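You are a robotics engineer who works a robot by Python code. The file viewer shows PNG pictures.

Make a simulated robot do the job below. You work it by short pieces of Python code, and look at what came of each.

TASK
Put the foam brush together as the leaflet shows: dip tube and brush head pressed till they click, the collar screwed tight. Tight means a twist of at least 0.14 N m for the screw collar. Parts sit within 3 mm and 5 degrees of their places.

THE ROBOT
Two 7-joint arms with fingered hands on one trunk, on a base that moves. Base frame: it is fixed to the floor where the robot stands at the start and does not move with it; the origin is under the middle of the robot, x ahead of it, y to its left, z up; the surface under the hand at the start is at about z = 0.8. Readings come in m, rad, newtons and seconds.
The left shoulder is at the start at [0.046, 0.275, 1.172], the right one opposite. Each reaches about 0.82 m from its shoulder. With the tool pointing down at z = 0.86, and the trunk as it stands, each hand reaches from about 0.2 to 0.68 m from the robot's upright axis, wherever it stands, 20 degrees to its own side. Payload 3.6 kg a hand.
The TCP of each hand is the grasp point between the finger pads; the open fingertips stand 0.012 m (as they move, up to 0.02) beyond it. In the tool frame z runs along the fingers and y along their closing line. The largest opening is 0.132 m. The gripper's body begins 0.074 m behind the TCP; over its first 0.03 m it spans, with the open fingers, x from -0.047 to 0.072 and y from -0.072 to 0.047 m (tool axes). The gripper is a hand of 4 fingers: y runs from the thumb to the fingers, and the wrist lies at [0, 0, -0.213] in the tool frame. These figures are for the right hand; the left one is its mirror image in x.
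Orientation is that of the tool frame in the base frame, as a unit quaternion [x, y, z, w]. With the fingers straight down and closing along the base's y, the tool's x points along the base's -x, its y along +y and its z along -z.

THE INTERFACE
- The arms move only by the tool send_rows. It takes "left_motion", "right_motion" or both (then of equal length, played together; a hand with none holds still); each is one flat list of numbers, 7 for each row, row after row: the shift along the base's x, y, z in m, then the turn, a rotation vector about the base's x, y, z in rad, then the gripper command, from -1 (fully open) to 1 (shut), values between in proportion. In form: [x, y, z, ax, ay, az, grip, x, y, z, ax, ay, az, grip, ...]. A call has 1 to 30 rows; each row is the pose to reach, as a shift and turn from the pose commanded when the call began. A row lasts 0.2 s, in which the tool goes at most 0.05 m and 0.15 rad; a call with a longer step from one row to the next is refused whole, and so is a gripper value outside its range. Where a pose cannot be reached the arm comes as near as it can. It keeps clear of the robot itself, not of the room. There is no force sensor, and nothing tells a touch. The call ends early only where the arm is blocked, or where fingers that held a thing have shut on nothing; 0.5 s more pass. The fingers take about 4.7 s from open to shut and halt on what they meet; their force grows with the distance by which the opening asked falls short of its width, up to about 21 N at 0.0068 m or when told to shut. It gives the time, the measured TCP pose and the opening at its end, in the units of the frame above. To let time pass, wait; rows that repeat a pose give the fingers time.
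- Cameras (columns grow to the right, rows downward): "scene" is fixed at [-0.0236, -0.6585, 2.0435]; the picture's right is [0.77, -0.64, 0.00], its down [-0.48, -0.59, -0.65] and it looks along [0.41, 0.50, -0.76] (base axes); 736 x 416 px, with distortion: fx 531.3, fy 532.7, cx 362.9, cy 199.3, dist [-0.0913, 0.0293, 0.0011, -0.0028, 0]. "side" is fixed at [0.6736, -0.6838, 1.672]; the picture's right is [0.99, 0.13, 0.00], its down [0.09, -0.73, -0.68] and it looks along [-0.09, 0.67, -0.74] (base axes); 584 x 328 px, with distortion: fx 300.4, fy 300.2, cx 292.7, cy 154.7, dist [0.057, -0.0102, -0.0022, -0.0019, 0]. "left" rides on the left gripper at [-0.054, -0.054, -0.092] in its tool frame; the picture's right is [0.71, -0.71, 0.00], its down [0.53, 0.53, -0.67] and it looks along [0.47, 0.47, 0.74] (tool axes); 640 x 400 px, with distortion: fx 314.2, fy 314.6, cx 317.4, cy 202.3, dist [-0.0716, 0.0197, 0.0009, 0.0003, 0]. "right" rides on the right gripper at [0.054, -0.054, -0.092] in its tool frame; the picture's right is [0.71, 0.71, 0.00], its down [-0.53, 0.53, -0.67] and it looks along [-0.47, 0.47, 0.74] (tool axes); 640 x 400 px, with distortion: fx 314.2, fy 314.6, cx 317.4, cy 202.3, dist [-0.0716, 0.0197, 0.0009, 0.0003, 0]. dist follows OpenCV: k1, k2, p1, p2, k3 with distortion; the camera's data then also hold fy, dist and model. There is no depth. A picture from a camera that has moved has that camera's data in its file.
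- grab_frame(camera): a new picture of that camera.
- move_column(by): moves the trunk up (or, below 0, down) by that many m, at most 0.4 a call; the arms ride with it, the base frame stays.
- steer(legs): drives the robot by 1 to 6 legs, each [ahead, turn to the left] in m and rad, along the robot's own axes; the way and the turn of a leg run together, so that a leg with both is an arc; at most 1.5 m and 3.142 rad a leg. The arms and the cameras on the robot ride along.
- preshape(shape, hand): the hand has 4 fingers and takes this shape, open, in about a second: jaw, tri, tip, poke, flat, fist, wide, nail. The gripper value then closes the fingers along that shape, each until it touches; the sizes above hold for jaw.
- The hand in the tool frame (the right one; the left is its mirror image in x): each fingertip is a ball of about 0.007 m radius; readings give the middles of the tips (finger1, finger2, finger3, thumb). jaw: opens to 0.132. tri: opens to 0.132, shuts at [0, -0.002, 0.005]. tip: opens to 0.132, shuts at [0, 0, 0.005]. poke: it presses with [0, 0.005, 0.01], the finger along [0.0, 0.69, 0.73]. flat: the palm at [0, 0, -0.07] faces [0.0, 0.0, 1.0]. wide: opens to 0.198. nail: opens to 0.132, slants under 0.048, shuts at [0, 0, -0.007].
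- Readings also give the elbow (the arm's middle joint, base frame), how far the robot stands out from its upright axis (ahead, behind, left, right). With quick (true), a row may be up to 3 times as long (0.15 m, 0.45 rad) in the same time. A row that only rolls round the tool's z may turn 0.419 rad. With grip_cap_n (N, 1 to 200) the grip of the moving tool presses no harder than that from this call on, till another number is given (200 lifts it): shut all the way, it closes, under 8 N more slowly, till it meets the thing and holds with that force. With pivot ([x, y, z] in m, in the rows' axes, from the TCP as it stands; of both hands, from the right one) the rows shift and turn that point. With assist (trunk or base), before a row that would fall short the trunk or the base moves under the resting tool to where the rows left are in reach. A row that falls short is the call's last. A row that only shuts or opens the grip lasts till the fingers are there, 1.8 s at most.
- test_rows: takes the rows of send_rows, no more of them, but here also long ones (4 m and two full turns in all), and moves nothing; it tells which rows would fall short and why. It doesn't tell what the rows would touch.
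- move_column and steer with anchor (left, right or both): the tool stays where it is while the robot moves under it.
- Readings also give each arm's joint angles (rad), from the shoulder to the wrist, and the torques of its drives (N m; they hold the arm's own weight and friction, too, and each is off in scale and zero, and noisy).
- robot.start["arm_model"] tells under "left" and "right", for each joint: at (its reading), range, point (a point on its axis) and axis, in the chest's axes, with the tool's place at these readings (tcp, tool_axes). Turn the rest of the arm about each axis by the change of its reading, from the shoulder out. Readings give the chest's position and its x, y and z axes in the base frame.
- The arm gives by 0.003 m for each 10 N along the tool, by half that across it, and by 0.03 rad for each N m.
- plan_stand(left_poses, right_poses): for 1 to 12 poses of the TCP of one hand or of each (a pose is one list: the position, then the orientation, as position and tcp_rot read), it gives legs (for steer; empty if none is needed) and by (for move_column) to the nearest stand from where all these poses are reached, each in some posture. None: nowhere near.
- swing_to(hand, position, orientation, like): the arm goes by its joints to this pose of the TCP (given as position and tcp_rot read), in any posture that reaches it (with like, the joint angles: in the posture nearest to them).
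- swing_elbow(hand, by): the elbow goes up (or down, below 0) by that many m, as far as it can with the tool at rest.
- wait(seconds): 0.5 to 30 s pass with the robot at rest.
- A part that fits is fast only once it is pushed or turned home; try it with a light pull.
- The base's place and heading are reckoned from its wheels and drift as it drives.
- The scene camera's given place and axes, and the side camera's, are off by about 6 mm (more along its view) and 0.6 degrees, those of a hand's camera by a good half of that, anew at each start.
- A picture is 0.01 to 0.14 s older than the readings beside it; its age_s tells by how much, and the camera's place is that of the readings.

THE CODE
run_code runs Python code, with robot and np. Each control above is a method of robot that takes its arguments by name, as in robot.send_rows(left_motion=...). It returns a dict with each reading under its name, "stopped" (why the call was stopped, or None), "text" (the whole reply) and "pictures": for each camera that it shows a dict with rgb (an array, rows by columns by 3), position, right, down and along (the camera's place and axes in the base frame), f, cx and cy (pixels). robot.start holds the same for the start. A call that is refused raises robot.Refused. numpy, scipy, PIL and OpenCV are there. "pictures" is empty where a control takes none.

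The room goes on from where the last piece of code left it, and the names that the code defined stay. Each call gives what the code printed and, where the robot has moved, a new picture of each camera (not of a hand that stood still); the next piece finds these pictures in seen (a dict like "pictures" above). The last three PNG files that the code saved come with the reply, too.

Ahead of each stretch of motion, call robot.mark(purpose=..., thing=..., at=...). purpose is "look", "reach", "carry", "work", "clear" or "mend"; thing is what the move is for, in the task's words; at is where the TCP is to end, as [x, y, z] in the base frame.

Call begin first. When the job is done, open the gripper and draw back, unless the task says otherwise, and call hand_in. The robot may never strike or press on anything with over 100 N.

Request:
begin()

```text
The code runs in /workdir/runs/start0.
t: 0.0
left_position: [0.4102, 0.0827, 1.1557]
left_tcp_rot: [0.0, 1.0, 0.0, -0.001]
left_width: 0.1316
left_shape: jaw
left_fingertips: [[-0.0729, 0.0001, 0.0048], [-0.0001, 0.0732, 0.0051], [0.0728, 0.0001, 0.0051], [0.0009, -0.0731, 0.0048]]
left_joint angles: [1.81, 0.703, -1.028, 1.618, -1.237, 1.878, -0.18]
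left_joint torques: [14.75, 4.03, 6.48, -0.79, 0.05, 0.09, 0.09]
left_elbow: [0.3341, 0.346, 1.2725]
right_position: [0.4247, -0.2724, 1.133]
right_tcp_rot: [0.0, 1.0, 0.001, -0.001]
right_width: 0.132
right_shape: jaw
right_fingertips: [[0.072, 0.0003, 0.0047], [-0.0003, 0.0716, 0.0056], [-0.072, -0.0005, 0.0049], [-0.0004, -0.0727, 0.0046]]
right_joint angles: [1.463, 1.131, -0.777, 1.801, -1.312, 2.009, 2.639]
right_joint torques: [12.76, 3.39, 5.4, -0.47, -0.07, 0.0, -0.06]
right_elbow: [0.2749, -0.4842, 1.2192]
trunk travel left (down, up): [-0.425, 0.251]
robot x, y, heading: [-0.0021, 0.0011, -0.002]
stands out: [0.505, 0.25, 0.411, 0.559]
chest position: [0.0067, -0.0001, 1.1473]
chest axes: [[0.9996, 0.0, -0.0296], [0.0, 1.0, 0.0], [0.0296, 0.0, 0.9996]]
at 0 s; pictures: scene, right, left, side
```

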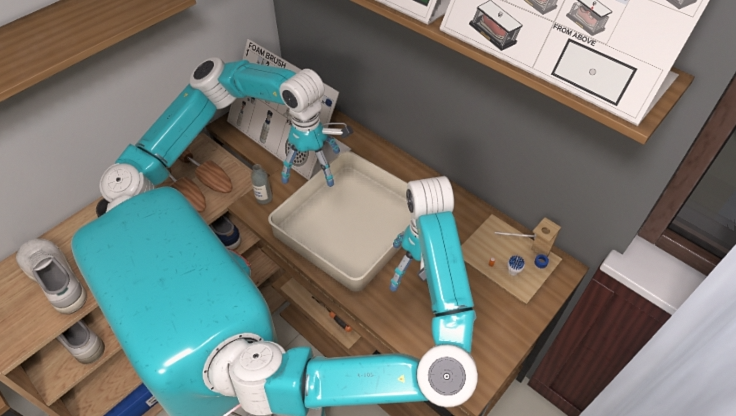

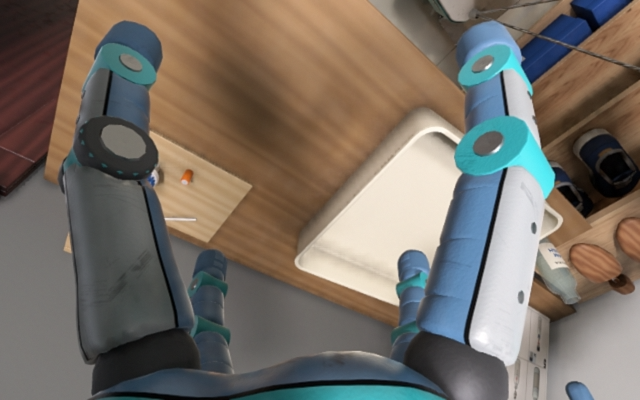

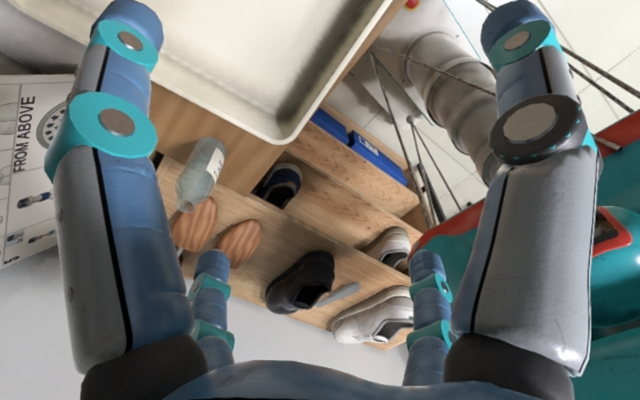

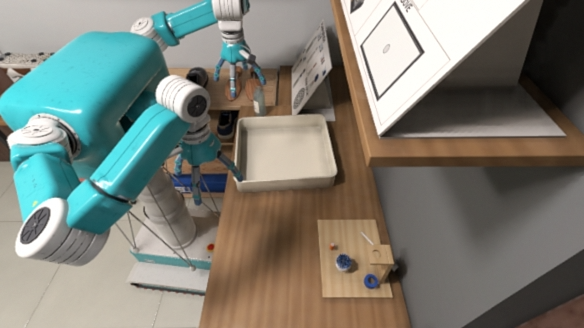

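```python
from PIL import Image
import cv2, os
print(robot.start.keys())
P=robot.start['pictures']
for k,v in P.items():
    print(k,{a:b for a,b in v.items() if a!='rgb'})
def crop(p,box,s,name):
    im=Image.fromarray(p['rgb'] if isinstance(p,dict) else p).crop(box)
    im=im.resize((int(im.width*s),int(im.height*s)),Image.BICUBIC); im.save(name)
crop(P['scene'],(210,20,370,220),6,'a.png')
crop(P['scene'],(450,200,580,310),8,'b.png')
crop(P['side'],(300,205,420,310),8,'c.png')
print(robot.start['arm_model'])
```

```text
dict_keys(['stopped', 'text', 't', 'left_position', 'left_tcp_rot', 'left_width', 'left_shape', 'left_fingertips', 'left_joint angles', 'left_joint torques', 'left_elbow', 'right_position', 'right_tcp_rot', 'right_width', 'right_shape', 'right_fingertips', 'right_joint angles', 'right_joint torques', 'right_elbow', 'trunk travel left (down, up)', 'robot x, y, heading', 'stands out', 'chest position', 'chest axes', 'pictures', 'arm_model'])
scene {'position': array([-0.0236, -0.6585,  2.0435]), 'right': array([ 0.772 , -0.6357,  0.    ]), 'down': array([-0.484 , -0.5878, -0.6483]), 'along': array([ 0.4121,  0.5004, -0.7614]), 'f': 531.3, 'cx': 362.9, 'cy': 199.3, 'fy': 532.7, 'dist': array([-0.0913,  0.0293,  0.0011, -0.0028,  0.    ]), 'model': 'radial', 'age_s': 0.044}
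right {'position': array([ 0.3698, -0.3279,  1.2258]), 'right': array([-0.7066,  0.7077, -0.0008]), 'down': array([0.5263, 0.5263, 0.6678]), 'along': array([ 0.473 ,  0.4715, -0.7443]), 'f': 314.2, 'cx': 317.4, 'cy': 202.3, 'fy': 314.6, 'dist': array([-0.0716,  0.0197,  0.0009,  0.0003,  0.    ]), 'model': 'radial', 'age_s': 0.029}
left {'position': array([0.465 , 0.0286, 1.2475]), 'right': array([-0.7072, -0.7071, -0.0009]), 'down': array([-0.526 ,  0.5253,  0.6688]), 'along': array([-0.4724,  0.4734, -0.7434]), 'f': 314.2, 'cx': 317.4, 'cy': 202.3, 'fy': 314.6, 'dist': array([-0.0716,  0.0197,  0.0009,  0.0003,  0.    ]), 'model': 'radial', 'age_s': 0.021}
side {'position': array([ 0.6736, -0.6838,  1.672 ]), 'right': array([0.9917, 0.1286, 0.    ]), 'down': array([ 0.0946, -0.7294, -0.6775]), 'along': array([-0.0871,  0.6719, -0.7355]), 'f': 300.4, 'cx': 292.7, 'cy': 154.7, 'fy': 300.2, 'dist': array([ 0.057 , -0.0102, -0.0022, -0.0019,  0.    ]), 'model': 'radial', 'age_s': 0.03}
{'left': {'at': [1.81043, 0.70354, -1.02765, 1.61809, -1.23691, 1.8785, -0.17994], 'range': [[-1.15192, 2.96706], [-0.40143, 2.56563], [-2.56563, 2.56563], [0.03491, 2.51327], [-2.86234, 2.86234], [-2.00713, 2.00713], [-3.00197, 3.00197]], 'point': [[0.0189, 0.2146, 0.0015], [0.0384, 0.2753, 0.0253], [0.122, 0.3044, 0.0557], [0.323, 0.3452, 0.1362], [0.3641, 0.2666, 0.1745], [0.3956, 0.0829, 0.2348], [0.3973, 0.0829, 0.1798]], 'axis': [[0.0003, -0.9553, -0.2955], [-0.2383, -0.2871, 0.9278], [-0.8931, -0.3106, -0.3255], [0.4012, -0.2227, -0.8885], [-0.161, 0.9378, -0.3077], [0.9834, 0.1788, 0.0303], [-0.0308, -0.0003, 0.9995]], 'slides': [False, False, False, False, False, False, False], 'tcp': [0.4022, 0.083, 0.022], 'tool_axes': [[-0.9995, 0.0002, -0.0308], [0.0002, 1.0, 0.0003], [0.0308, 0.0003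, -0.9995]]}, 'right': {'at': [1.46171, 1.13062, -0.77702, 1.80101, -1.31179, 2.0094, 2.63929], 'range': [[-1.15192, 2.96706], [-0.40143, 2.56563], [-2.56563, 2.56563], [0.03491, 2.51327], [-2.86234, 2.86234], [-2.00713, 2.00713], [-3.00197, 3.00197]], 'point': [[0.0189, -0.2146, 0.0015], [0.0388, -0.2773, 0.0186], [0.1016, -0.3453, 0.0325], [0.2652, -0.4853, 0.0792], [0.3272, -0.4286, 0.1269], [0.41, -0.2732, 0.2126], [0.4117, -0.2732, 0.1576]], 'axis': [[-0.0003, -0.9553, 0.2955], [-0.1079, -0.2938, -0.9498], [0.6703, -0.727, 0.1488], [-0.4479, -0.2365, 0.8622], [0.4231, 0.7935, 0.4374], [-0.8761, 0.4814, -0.0259], [0.0296, 0.0, -0.9996]], 'slides': [False, False, False, False, False, False, False], 'tcp': [0.4163, -0.2732, -0.0002], 'tool_axes': [[-0.9996, 0.0001, -0.0296], [0.0001, 1.0, 0.0], [0.0296, 0.0, -0.9996]]}}
at 0 s; pictures: a.png, b.png, c.png
```

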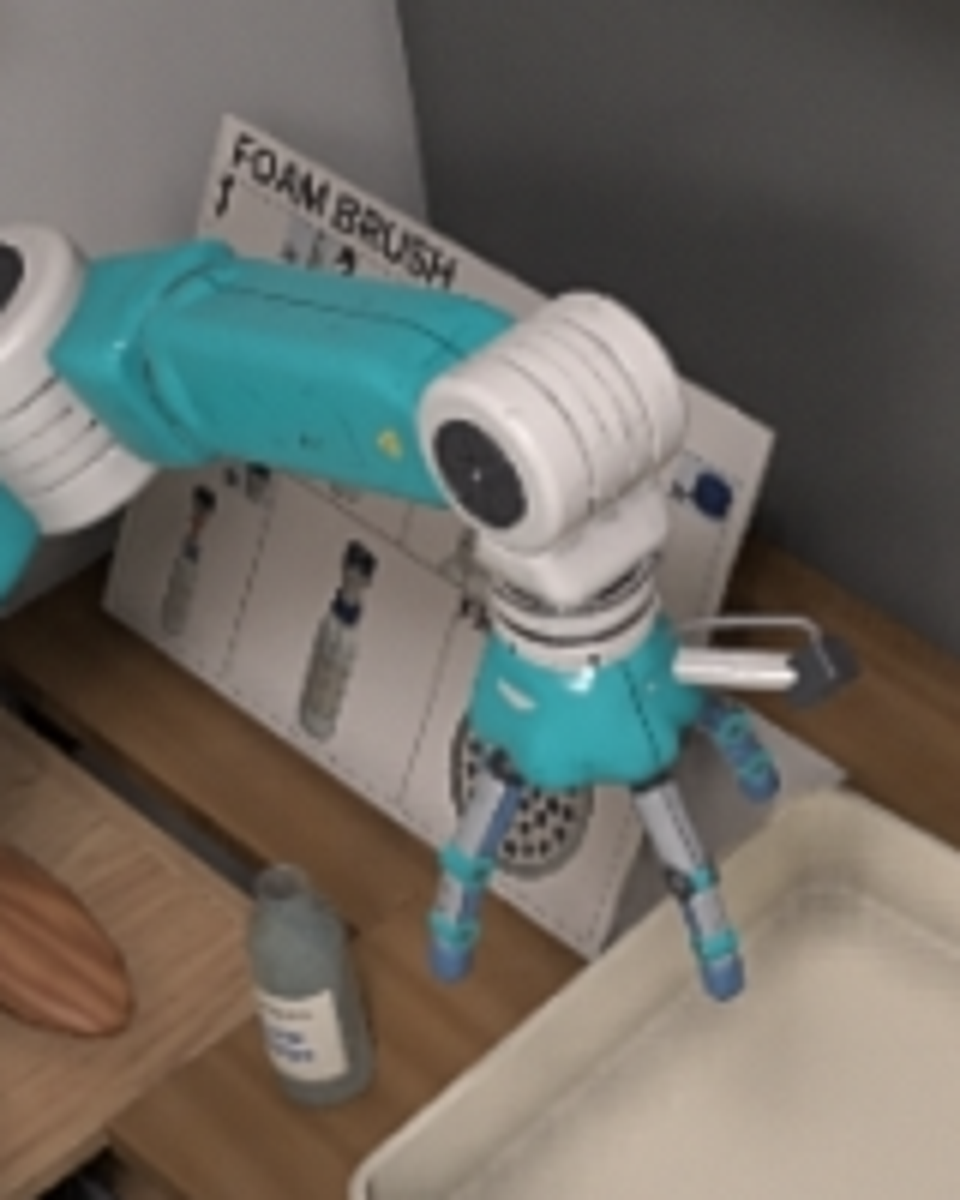

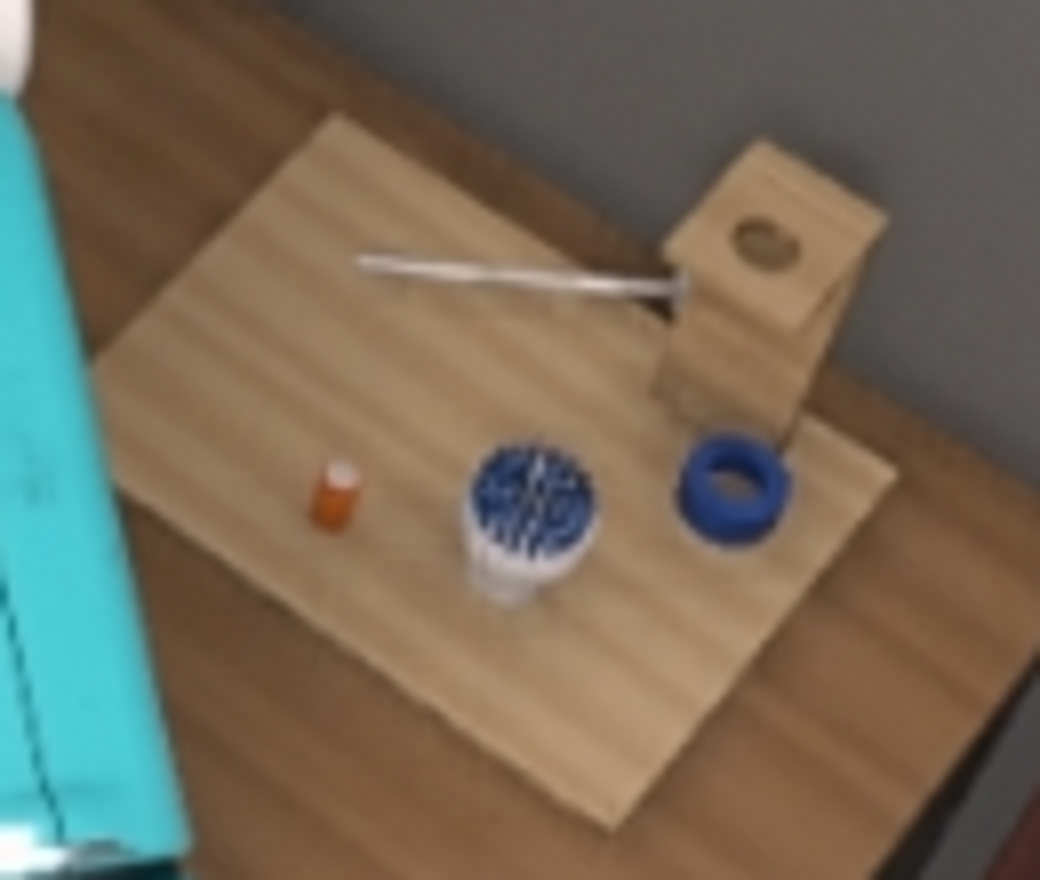

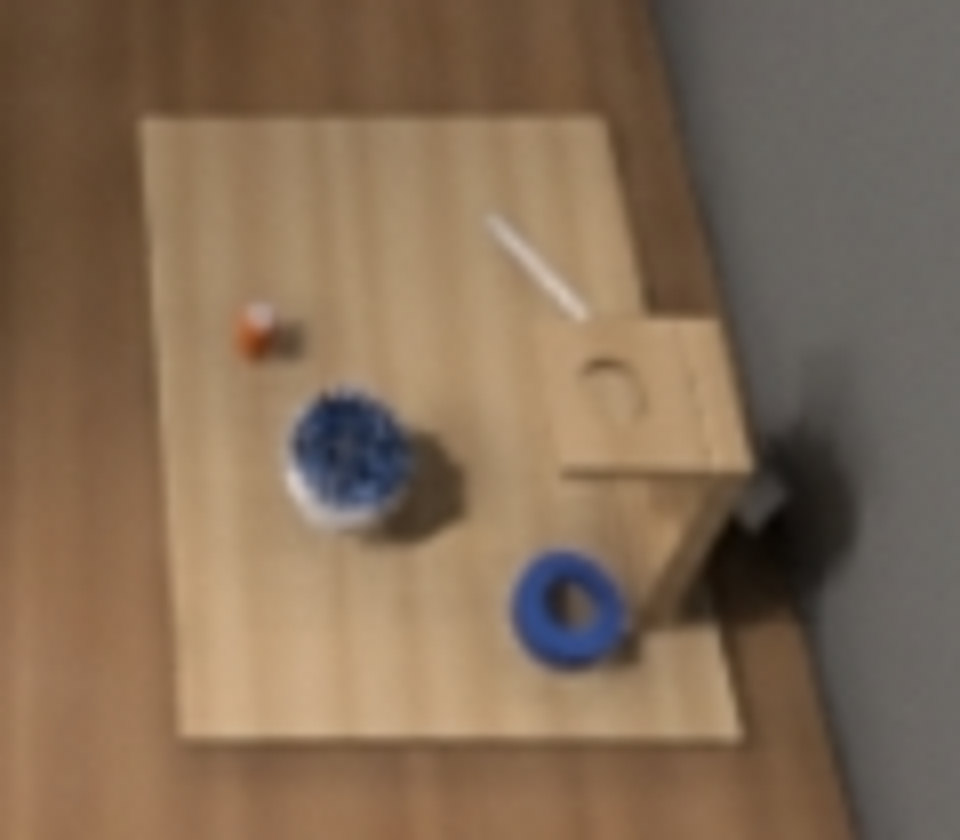

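```python
from scipy.spatial.transform import Rotation as R
def Kd(p): return np.array([[p['f'],0,p['cx']],[0,p['fy'],p['cy']],[0,0,1.]]),np.array(p['dist'],float)
def Rc(p): return np.stack([p['right'],p['down'],p['along']],1)
def ray(p,u,v):
    K,d=Kd(p)
    x=cv2.undistortPointsIter(np.array([[[u,v]]],float),K,d,None,None,(3,50,1e-9))[0,0]
    r=Rc(p)@np.array([x[0],x[1],1]); return np.array(p['position'],float),r/np.linalg.norm(r)
def onz(p,u,v,z):
    o,r=ray(p,u,v); return o+r*(z-o[2])/r[2]
def proj(p,X):
    X=np.atleast_2d(X).astype(float); K,d=Kd(p)
    c=(X-p['position'])@Rc(p)
    return cv2.projectPoints(c,np.zeros(3),np.zeros(3),K,d)[0][:,0]
def tri(*obs):
    A=np.zeros((3,3));b=np.zeros(3);rs=[]
    for p,u,v in obs:
        o,r=ray(p,u,v);M=np.eye(3)-np.outer(r,r);A+=M;b+=M@o;rs.append((o,M))
    X=np.linalg.solve(A,b)
    return X,[round(float(np.linalg.norm(M@(X-o))),4) for o,M in rs]
np.set_printoptions(precision=4,suppress=True,linewidth=150)
S,D=P['scene'],P['side']
def b(u,v): return (S,450+u/8-.5,200+v/8-.5)
def c(u,v): return (D,300+u/8-.5,205+v/8-.5)
for n,x,y in [('board FL',b(337,114),c(605,118)),('board FR',b(898,470),c(742,738)),('board NR',b(613,830),c(181,738)),('orange top',b(342,473),c(260,315)),('brush top',b(535,497),c(350,447)),('collar top',b(735,475),c(570,603)),('stand hole',b(765,243),c(612,390)),('stand FL',b(765,138),c(718,317)),('stand FR',b(888,217),c(753,470)),('stand NR',b(795,332),c(562,470)),('tube end',b(358,263),c(489,216))]:
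    print(n,*tri(x,y))
crop(D,(200,0,380,200),6,'a.png')
crop(P['left'],(0,60,260,280),4,'b.png')
crop(P['right'],(130,120,270,260),7,'c.png')
```

```text
board FL [ 0.8663 -0.1645  0.8557] [0.0079, 0.0079]
board FR [ 0.8902 -0.3934  0.8699] [0.0057, 0.0057]
board NR [ 0.716  -0.4153  0.8599] [0.0044, 0.0044]
orange top [ 0.7349 -0.2776  0.8821] [0.0067, 0.0067]
brush top [ 0.7642 -0.3303  0.9015] [0.0061, 0.0061]
collar top [ 0.8374 -0.3622  0.8802] [0.0066, 0.0066]
stand hole [ 0.8304 -0.3427  0.9922] [0.007, 0.007]
stand FL [ 0.863  -0.3163  0.9935] [0.0066, 0.0066]
stand FR [ 0.8686 -0.3618  0.993 ] [0.007, 0.007]
stand NR [ 0.8152 -0.3677  0.9869] [0.0058, 0.0058]
tube end [ 0.8199 -0.2149  0.859 ] [0.0073, 0.0073]
at 0 s; pictures: a.png, b.png, c.png
```

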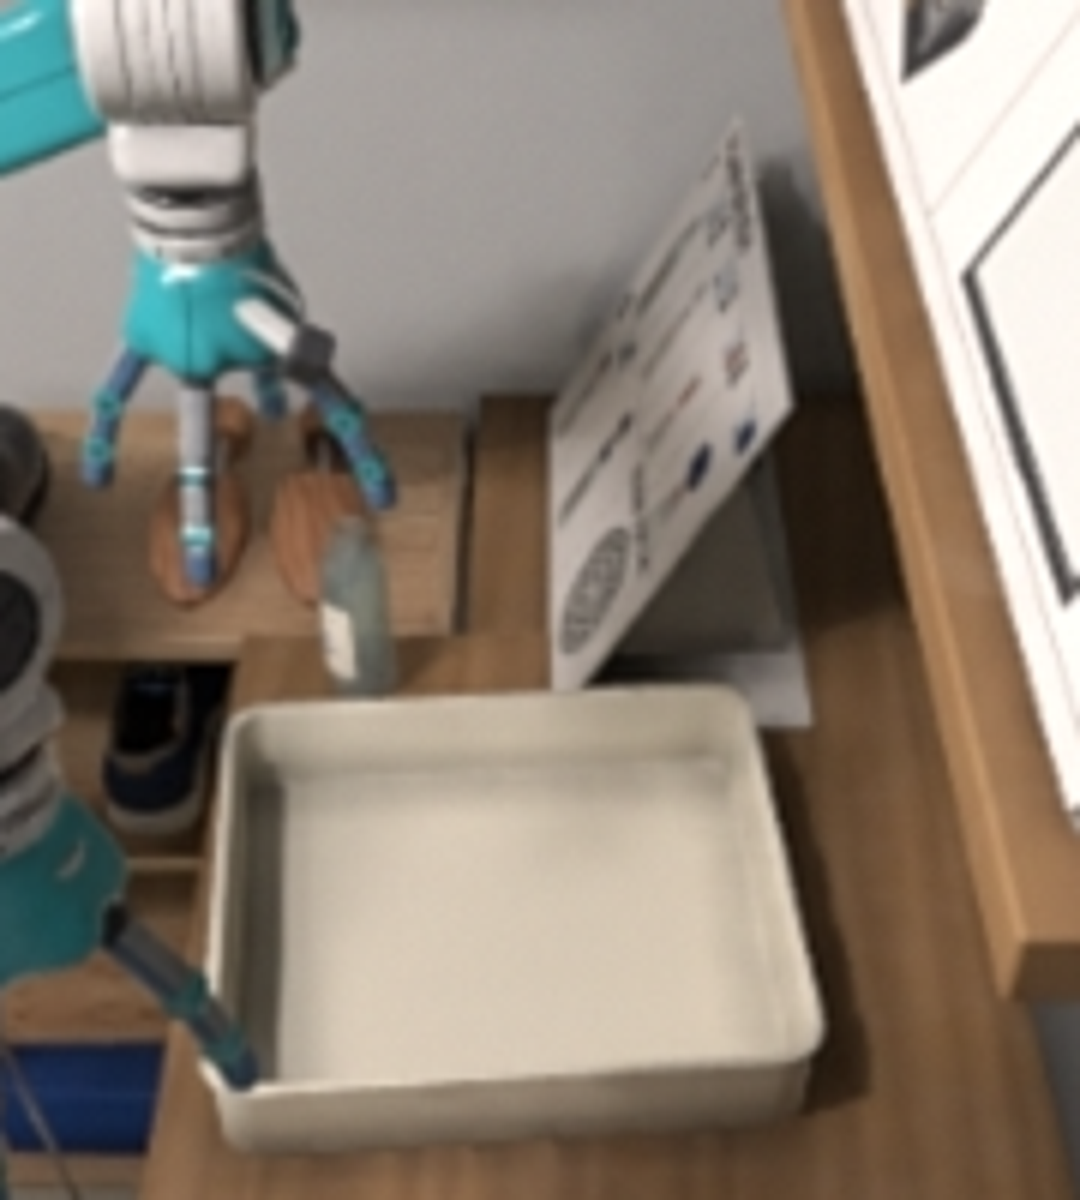

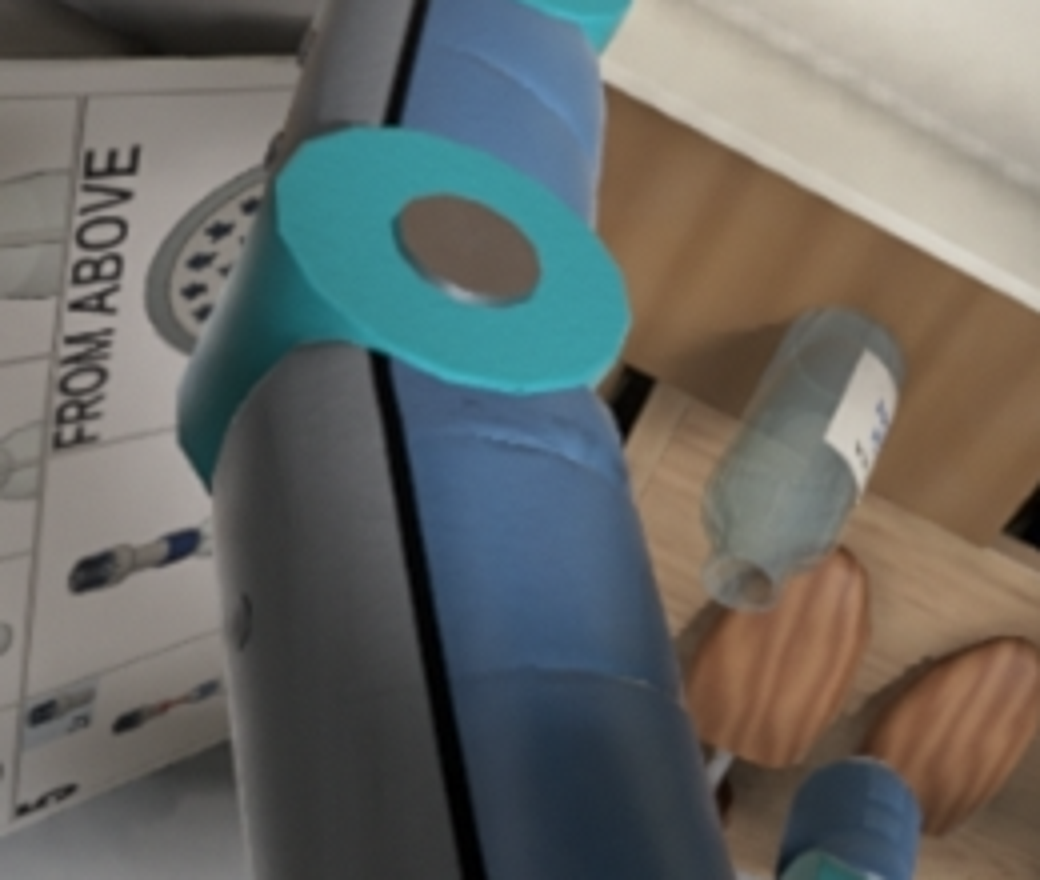

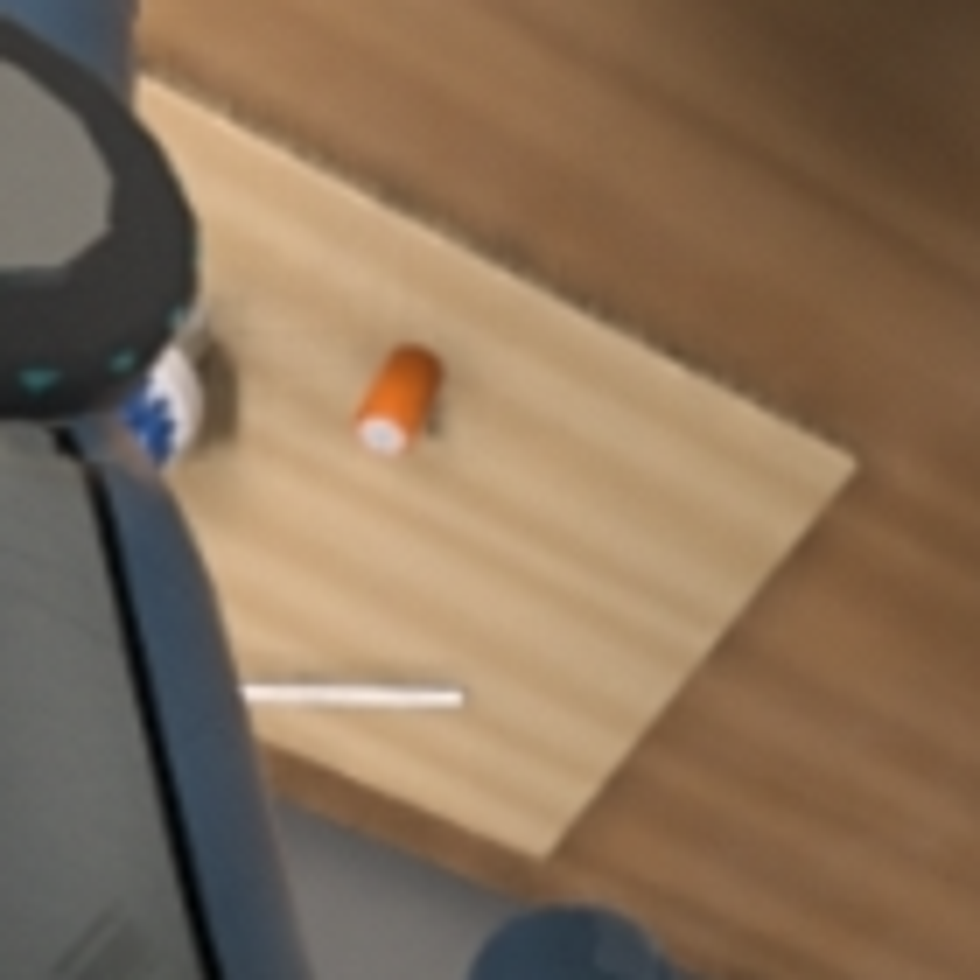

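```python
L0,R0=P['left'],P['right']
def a_(u,v): return (S,210+u/6-.5,20+v/6-.5)
def d_(u,v): return (D,200+u/6-.5,0+v/6-.5)
def l_(u,v): return (L0,u/4-.5,60+v/4-.5)
def r_(u,v): return (R0,130+u/7-.5,120+v/7-.5)
for n,*o in [('leaf TL',a_(226,113),d_(738,115)),('leaf TR',a_(773,430),d_(793,408)),('leaf BL',a_(104,604),d_(551,410)),('bottle top',a_(280,882),d_(352,525),l_(742,580)),
 ('left f x+',a_(760,785),d_(382,495)),('left thumb',a_(722,982),d_(200,572)),('left f x-',a_(450,962),d_(97,475)),
 ('orange top',b(342,473),c(260,315),r_(382,436)),('board FL',b(337,114),c(605,118),r_(542,858)),('tube end',b(358,263),c(489,216),r_(464,698)),('board NL',c(140,118),r_(857,464)),
 ('shelf corner',(S,647,137),(D,369.5,157)),('table FR',(S,587,267),(R0,45,177))]:
    print(n,*tri(*o))
print('leaf BR',onz(*a_(597,957),0.85))
for n,u,v in [('tray NL',269,217),('tray NR',355,282),('tray FL',348,153)]: print(n,onz(S,u,v,0.91))
for n,u,v in [('tray NL',237,118),('tray NR',234,181),('tray FL',324,115),('tray FR',337,176)]: print(n,onz(D,u,v,0.91))
for n,u,v in [('table N',200,327),('table N',226,180),('table NL',240,106),('wall',412,327),('wall',375,180)]: print(n,onz(D,u,v,0.85))
print(onz(*a_(325,1065),0.85),onz(*d_(362,680),0.85),onz(*l_(845,360),0.85))
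crop(S,(0,0,736,416),2,'a.png');crop(D,(0,0,584,328),2.5,'b.png')
```

```text
leaf TL [0.634  0.7293 1.0782] [0.0116, 0.0116]
leaf TR [0.6933 0.323  1.079 ] [0.0112, 0.0112]
leaf BL [0.4912 0.7016 0.8313] [0.0089, 0.0089]
bottle top [0.401  0.3301 0.9607] [0.0077, 0.0077, 0.0036]
left f x+ [0.4921 0.0651 1.167 ] [0.0075, 0.0075]
left thumb [ 0.4194 -0.0069  1.1658] [0.0073, 0.0073]
left f x- [0.3477 0.0662 1.1645] [0.0076, 0.0076]
orange top [ 0.7408 -0.2643  0.8484] [0.0167, 0.0061, 0.0115]
board FL [ 0.8794 -0.1457  0.8161] [0.0179, 0.0073, 0.0113]
tube end [ 0.8303 -0.1986  0.8218] [0.0171, 0.0067, 0.0111]
board NL [ 0.6866 -0.1697  0.8097] [0.0003, 0.0003]
shelf corner [ 0.7241 -0.479   1.4661] [0.0082, 0.0082]
table FR [ 0.9839 -0.4428  0.7791] [0.0129, 0.0129]
leaf BR [0.547 0.293 0.85 ]
tray NL [0.3519 0.2005 0.91  ]
tray NR [ 0.4042 -0.1084  0.91  ]
tray FL [0.6719 0.2569 0.91  ]
tray NL [0.345 0.176 0.91 ]
tray NR [ 0.4128 -0.1248  0.91  ]
tray FL [0.6779 0.2379 0.91  ]
tray FR [ 0.7376 -0.0623  0.91  ]
table N [ 0.4286 -0.5204  0.85  ]
table N [ 0.364 -0.08   0.85 ]
table NL [0.312  0.3233 0.85  ]
wall [ 0.9333 -0.4549  0.85  ]
wall [ 0.8726 -0.0142  0.85  ]
[0.4009 0.32   0.85  ] [0.4065 0.2894 0.85  ] [0.3998 0.3195 0.85  ]
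at 0 s; pictures: a.png, b.png
```

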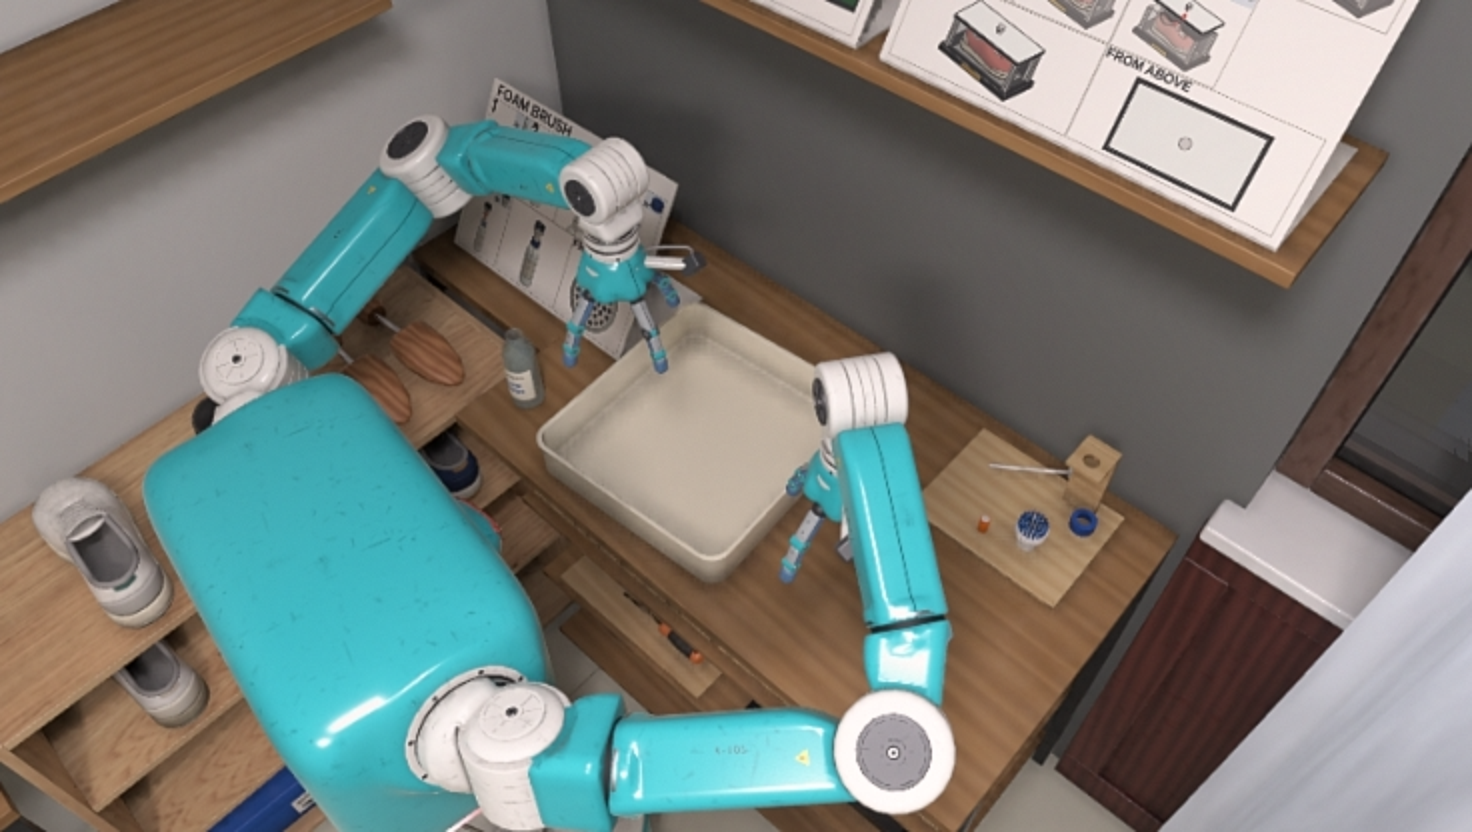

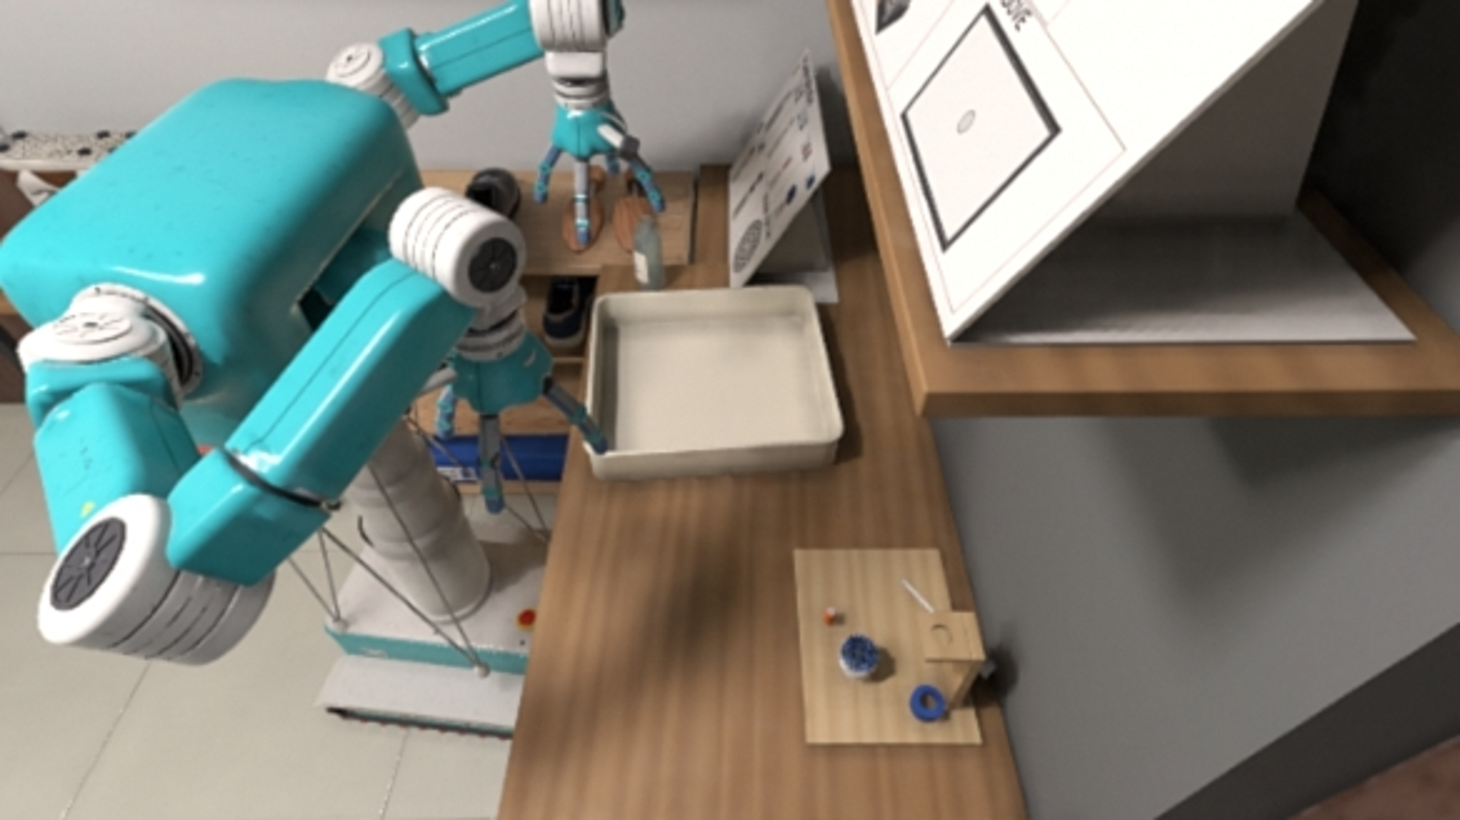

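```python
def Rt(q): return R.from_quat(q).as_matrix()
st=robot.start
def tips(st,h): return np.array(st[h+'_position'])+np.array(st[h+'_fingertips'])@Rt(st[h+'_tcp_rot']).T
def show(p,box,s,name,pts=(),grid=None):
    im=Image.fromarray(p['rgb']).crop(box)
    im=np.array(im.resize((int(im.width*s),int(im.height*s)),Image.BICUBIC))
    if len(pts):
        for u,v in proj(p,np.array(pts)):
            if abs(u)<5000 and abs(v)<5000: cv2.circle(im,(int(round((u+.5-box[0])*s)),int(round((v+.5-box[1])*s))),2,(255,0,0),-1)
    if name: Image.fromarray(im).save(name)
    return im
show(L0,(0,0,640,400),2.4,'a.png',tips(st,'left'))
show(R0,(0,0,640,400),2.4,'b.png',tips(st,'right'))
show(S,(220,200,560,416),4.5,'c.png',tips(st,'right'))
print(robot.plan_stand(right_poses=[[0.85,-0.35,0.83,0,1,0,0],[0.85,-0.24,0.81,0,1,0,0]]))
```

```text
{'stopped': None, 'text': 'legs: [[0.0, -0.983], [0.2704, 0.0], [0.0, 2.553]]\nby: 0.0', 'legs': [[0.0, -0.983], [0.2704, 0.0], [0.0, 2.553]], 'by': 0.0, 'pictures': {}}
at 0 s; pictures: scene, side, a.png, b.png, c.png
```

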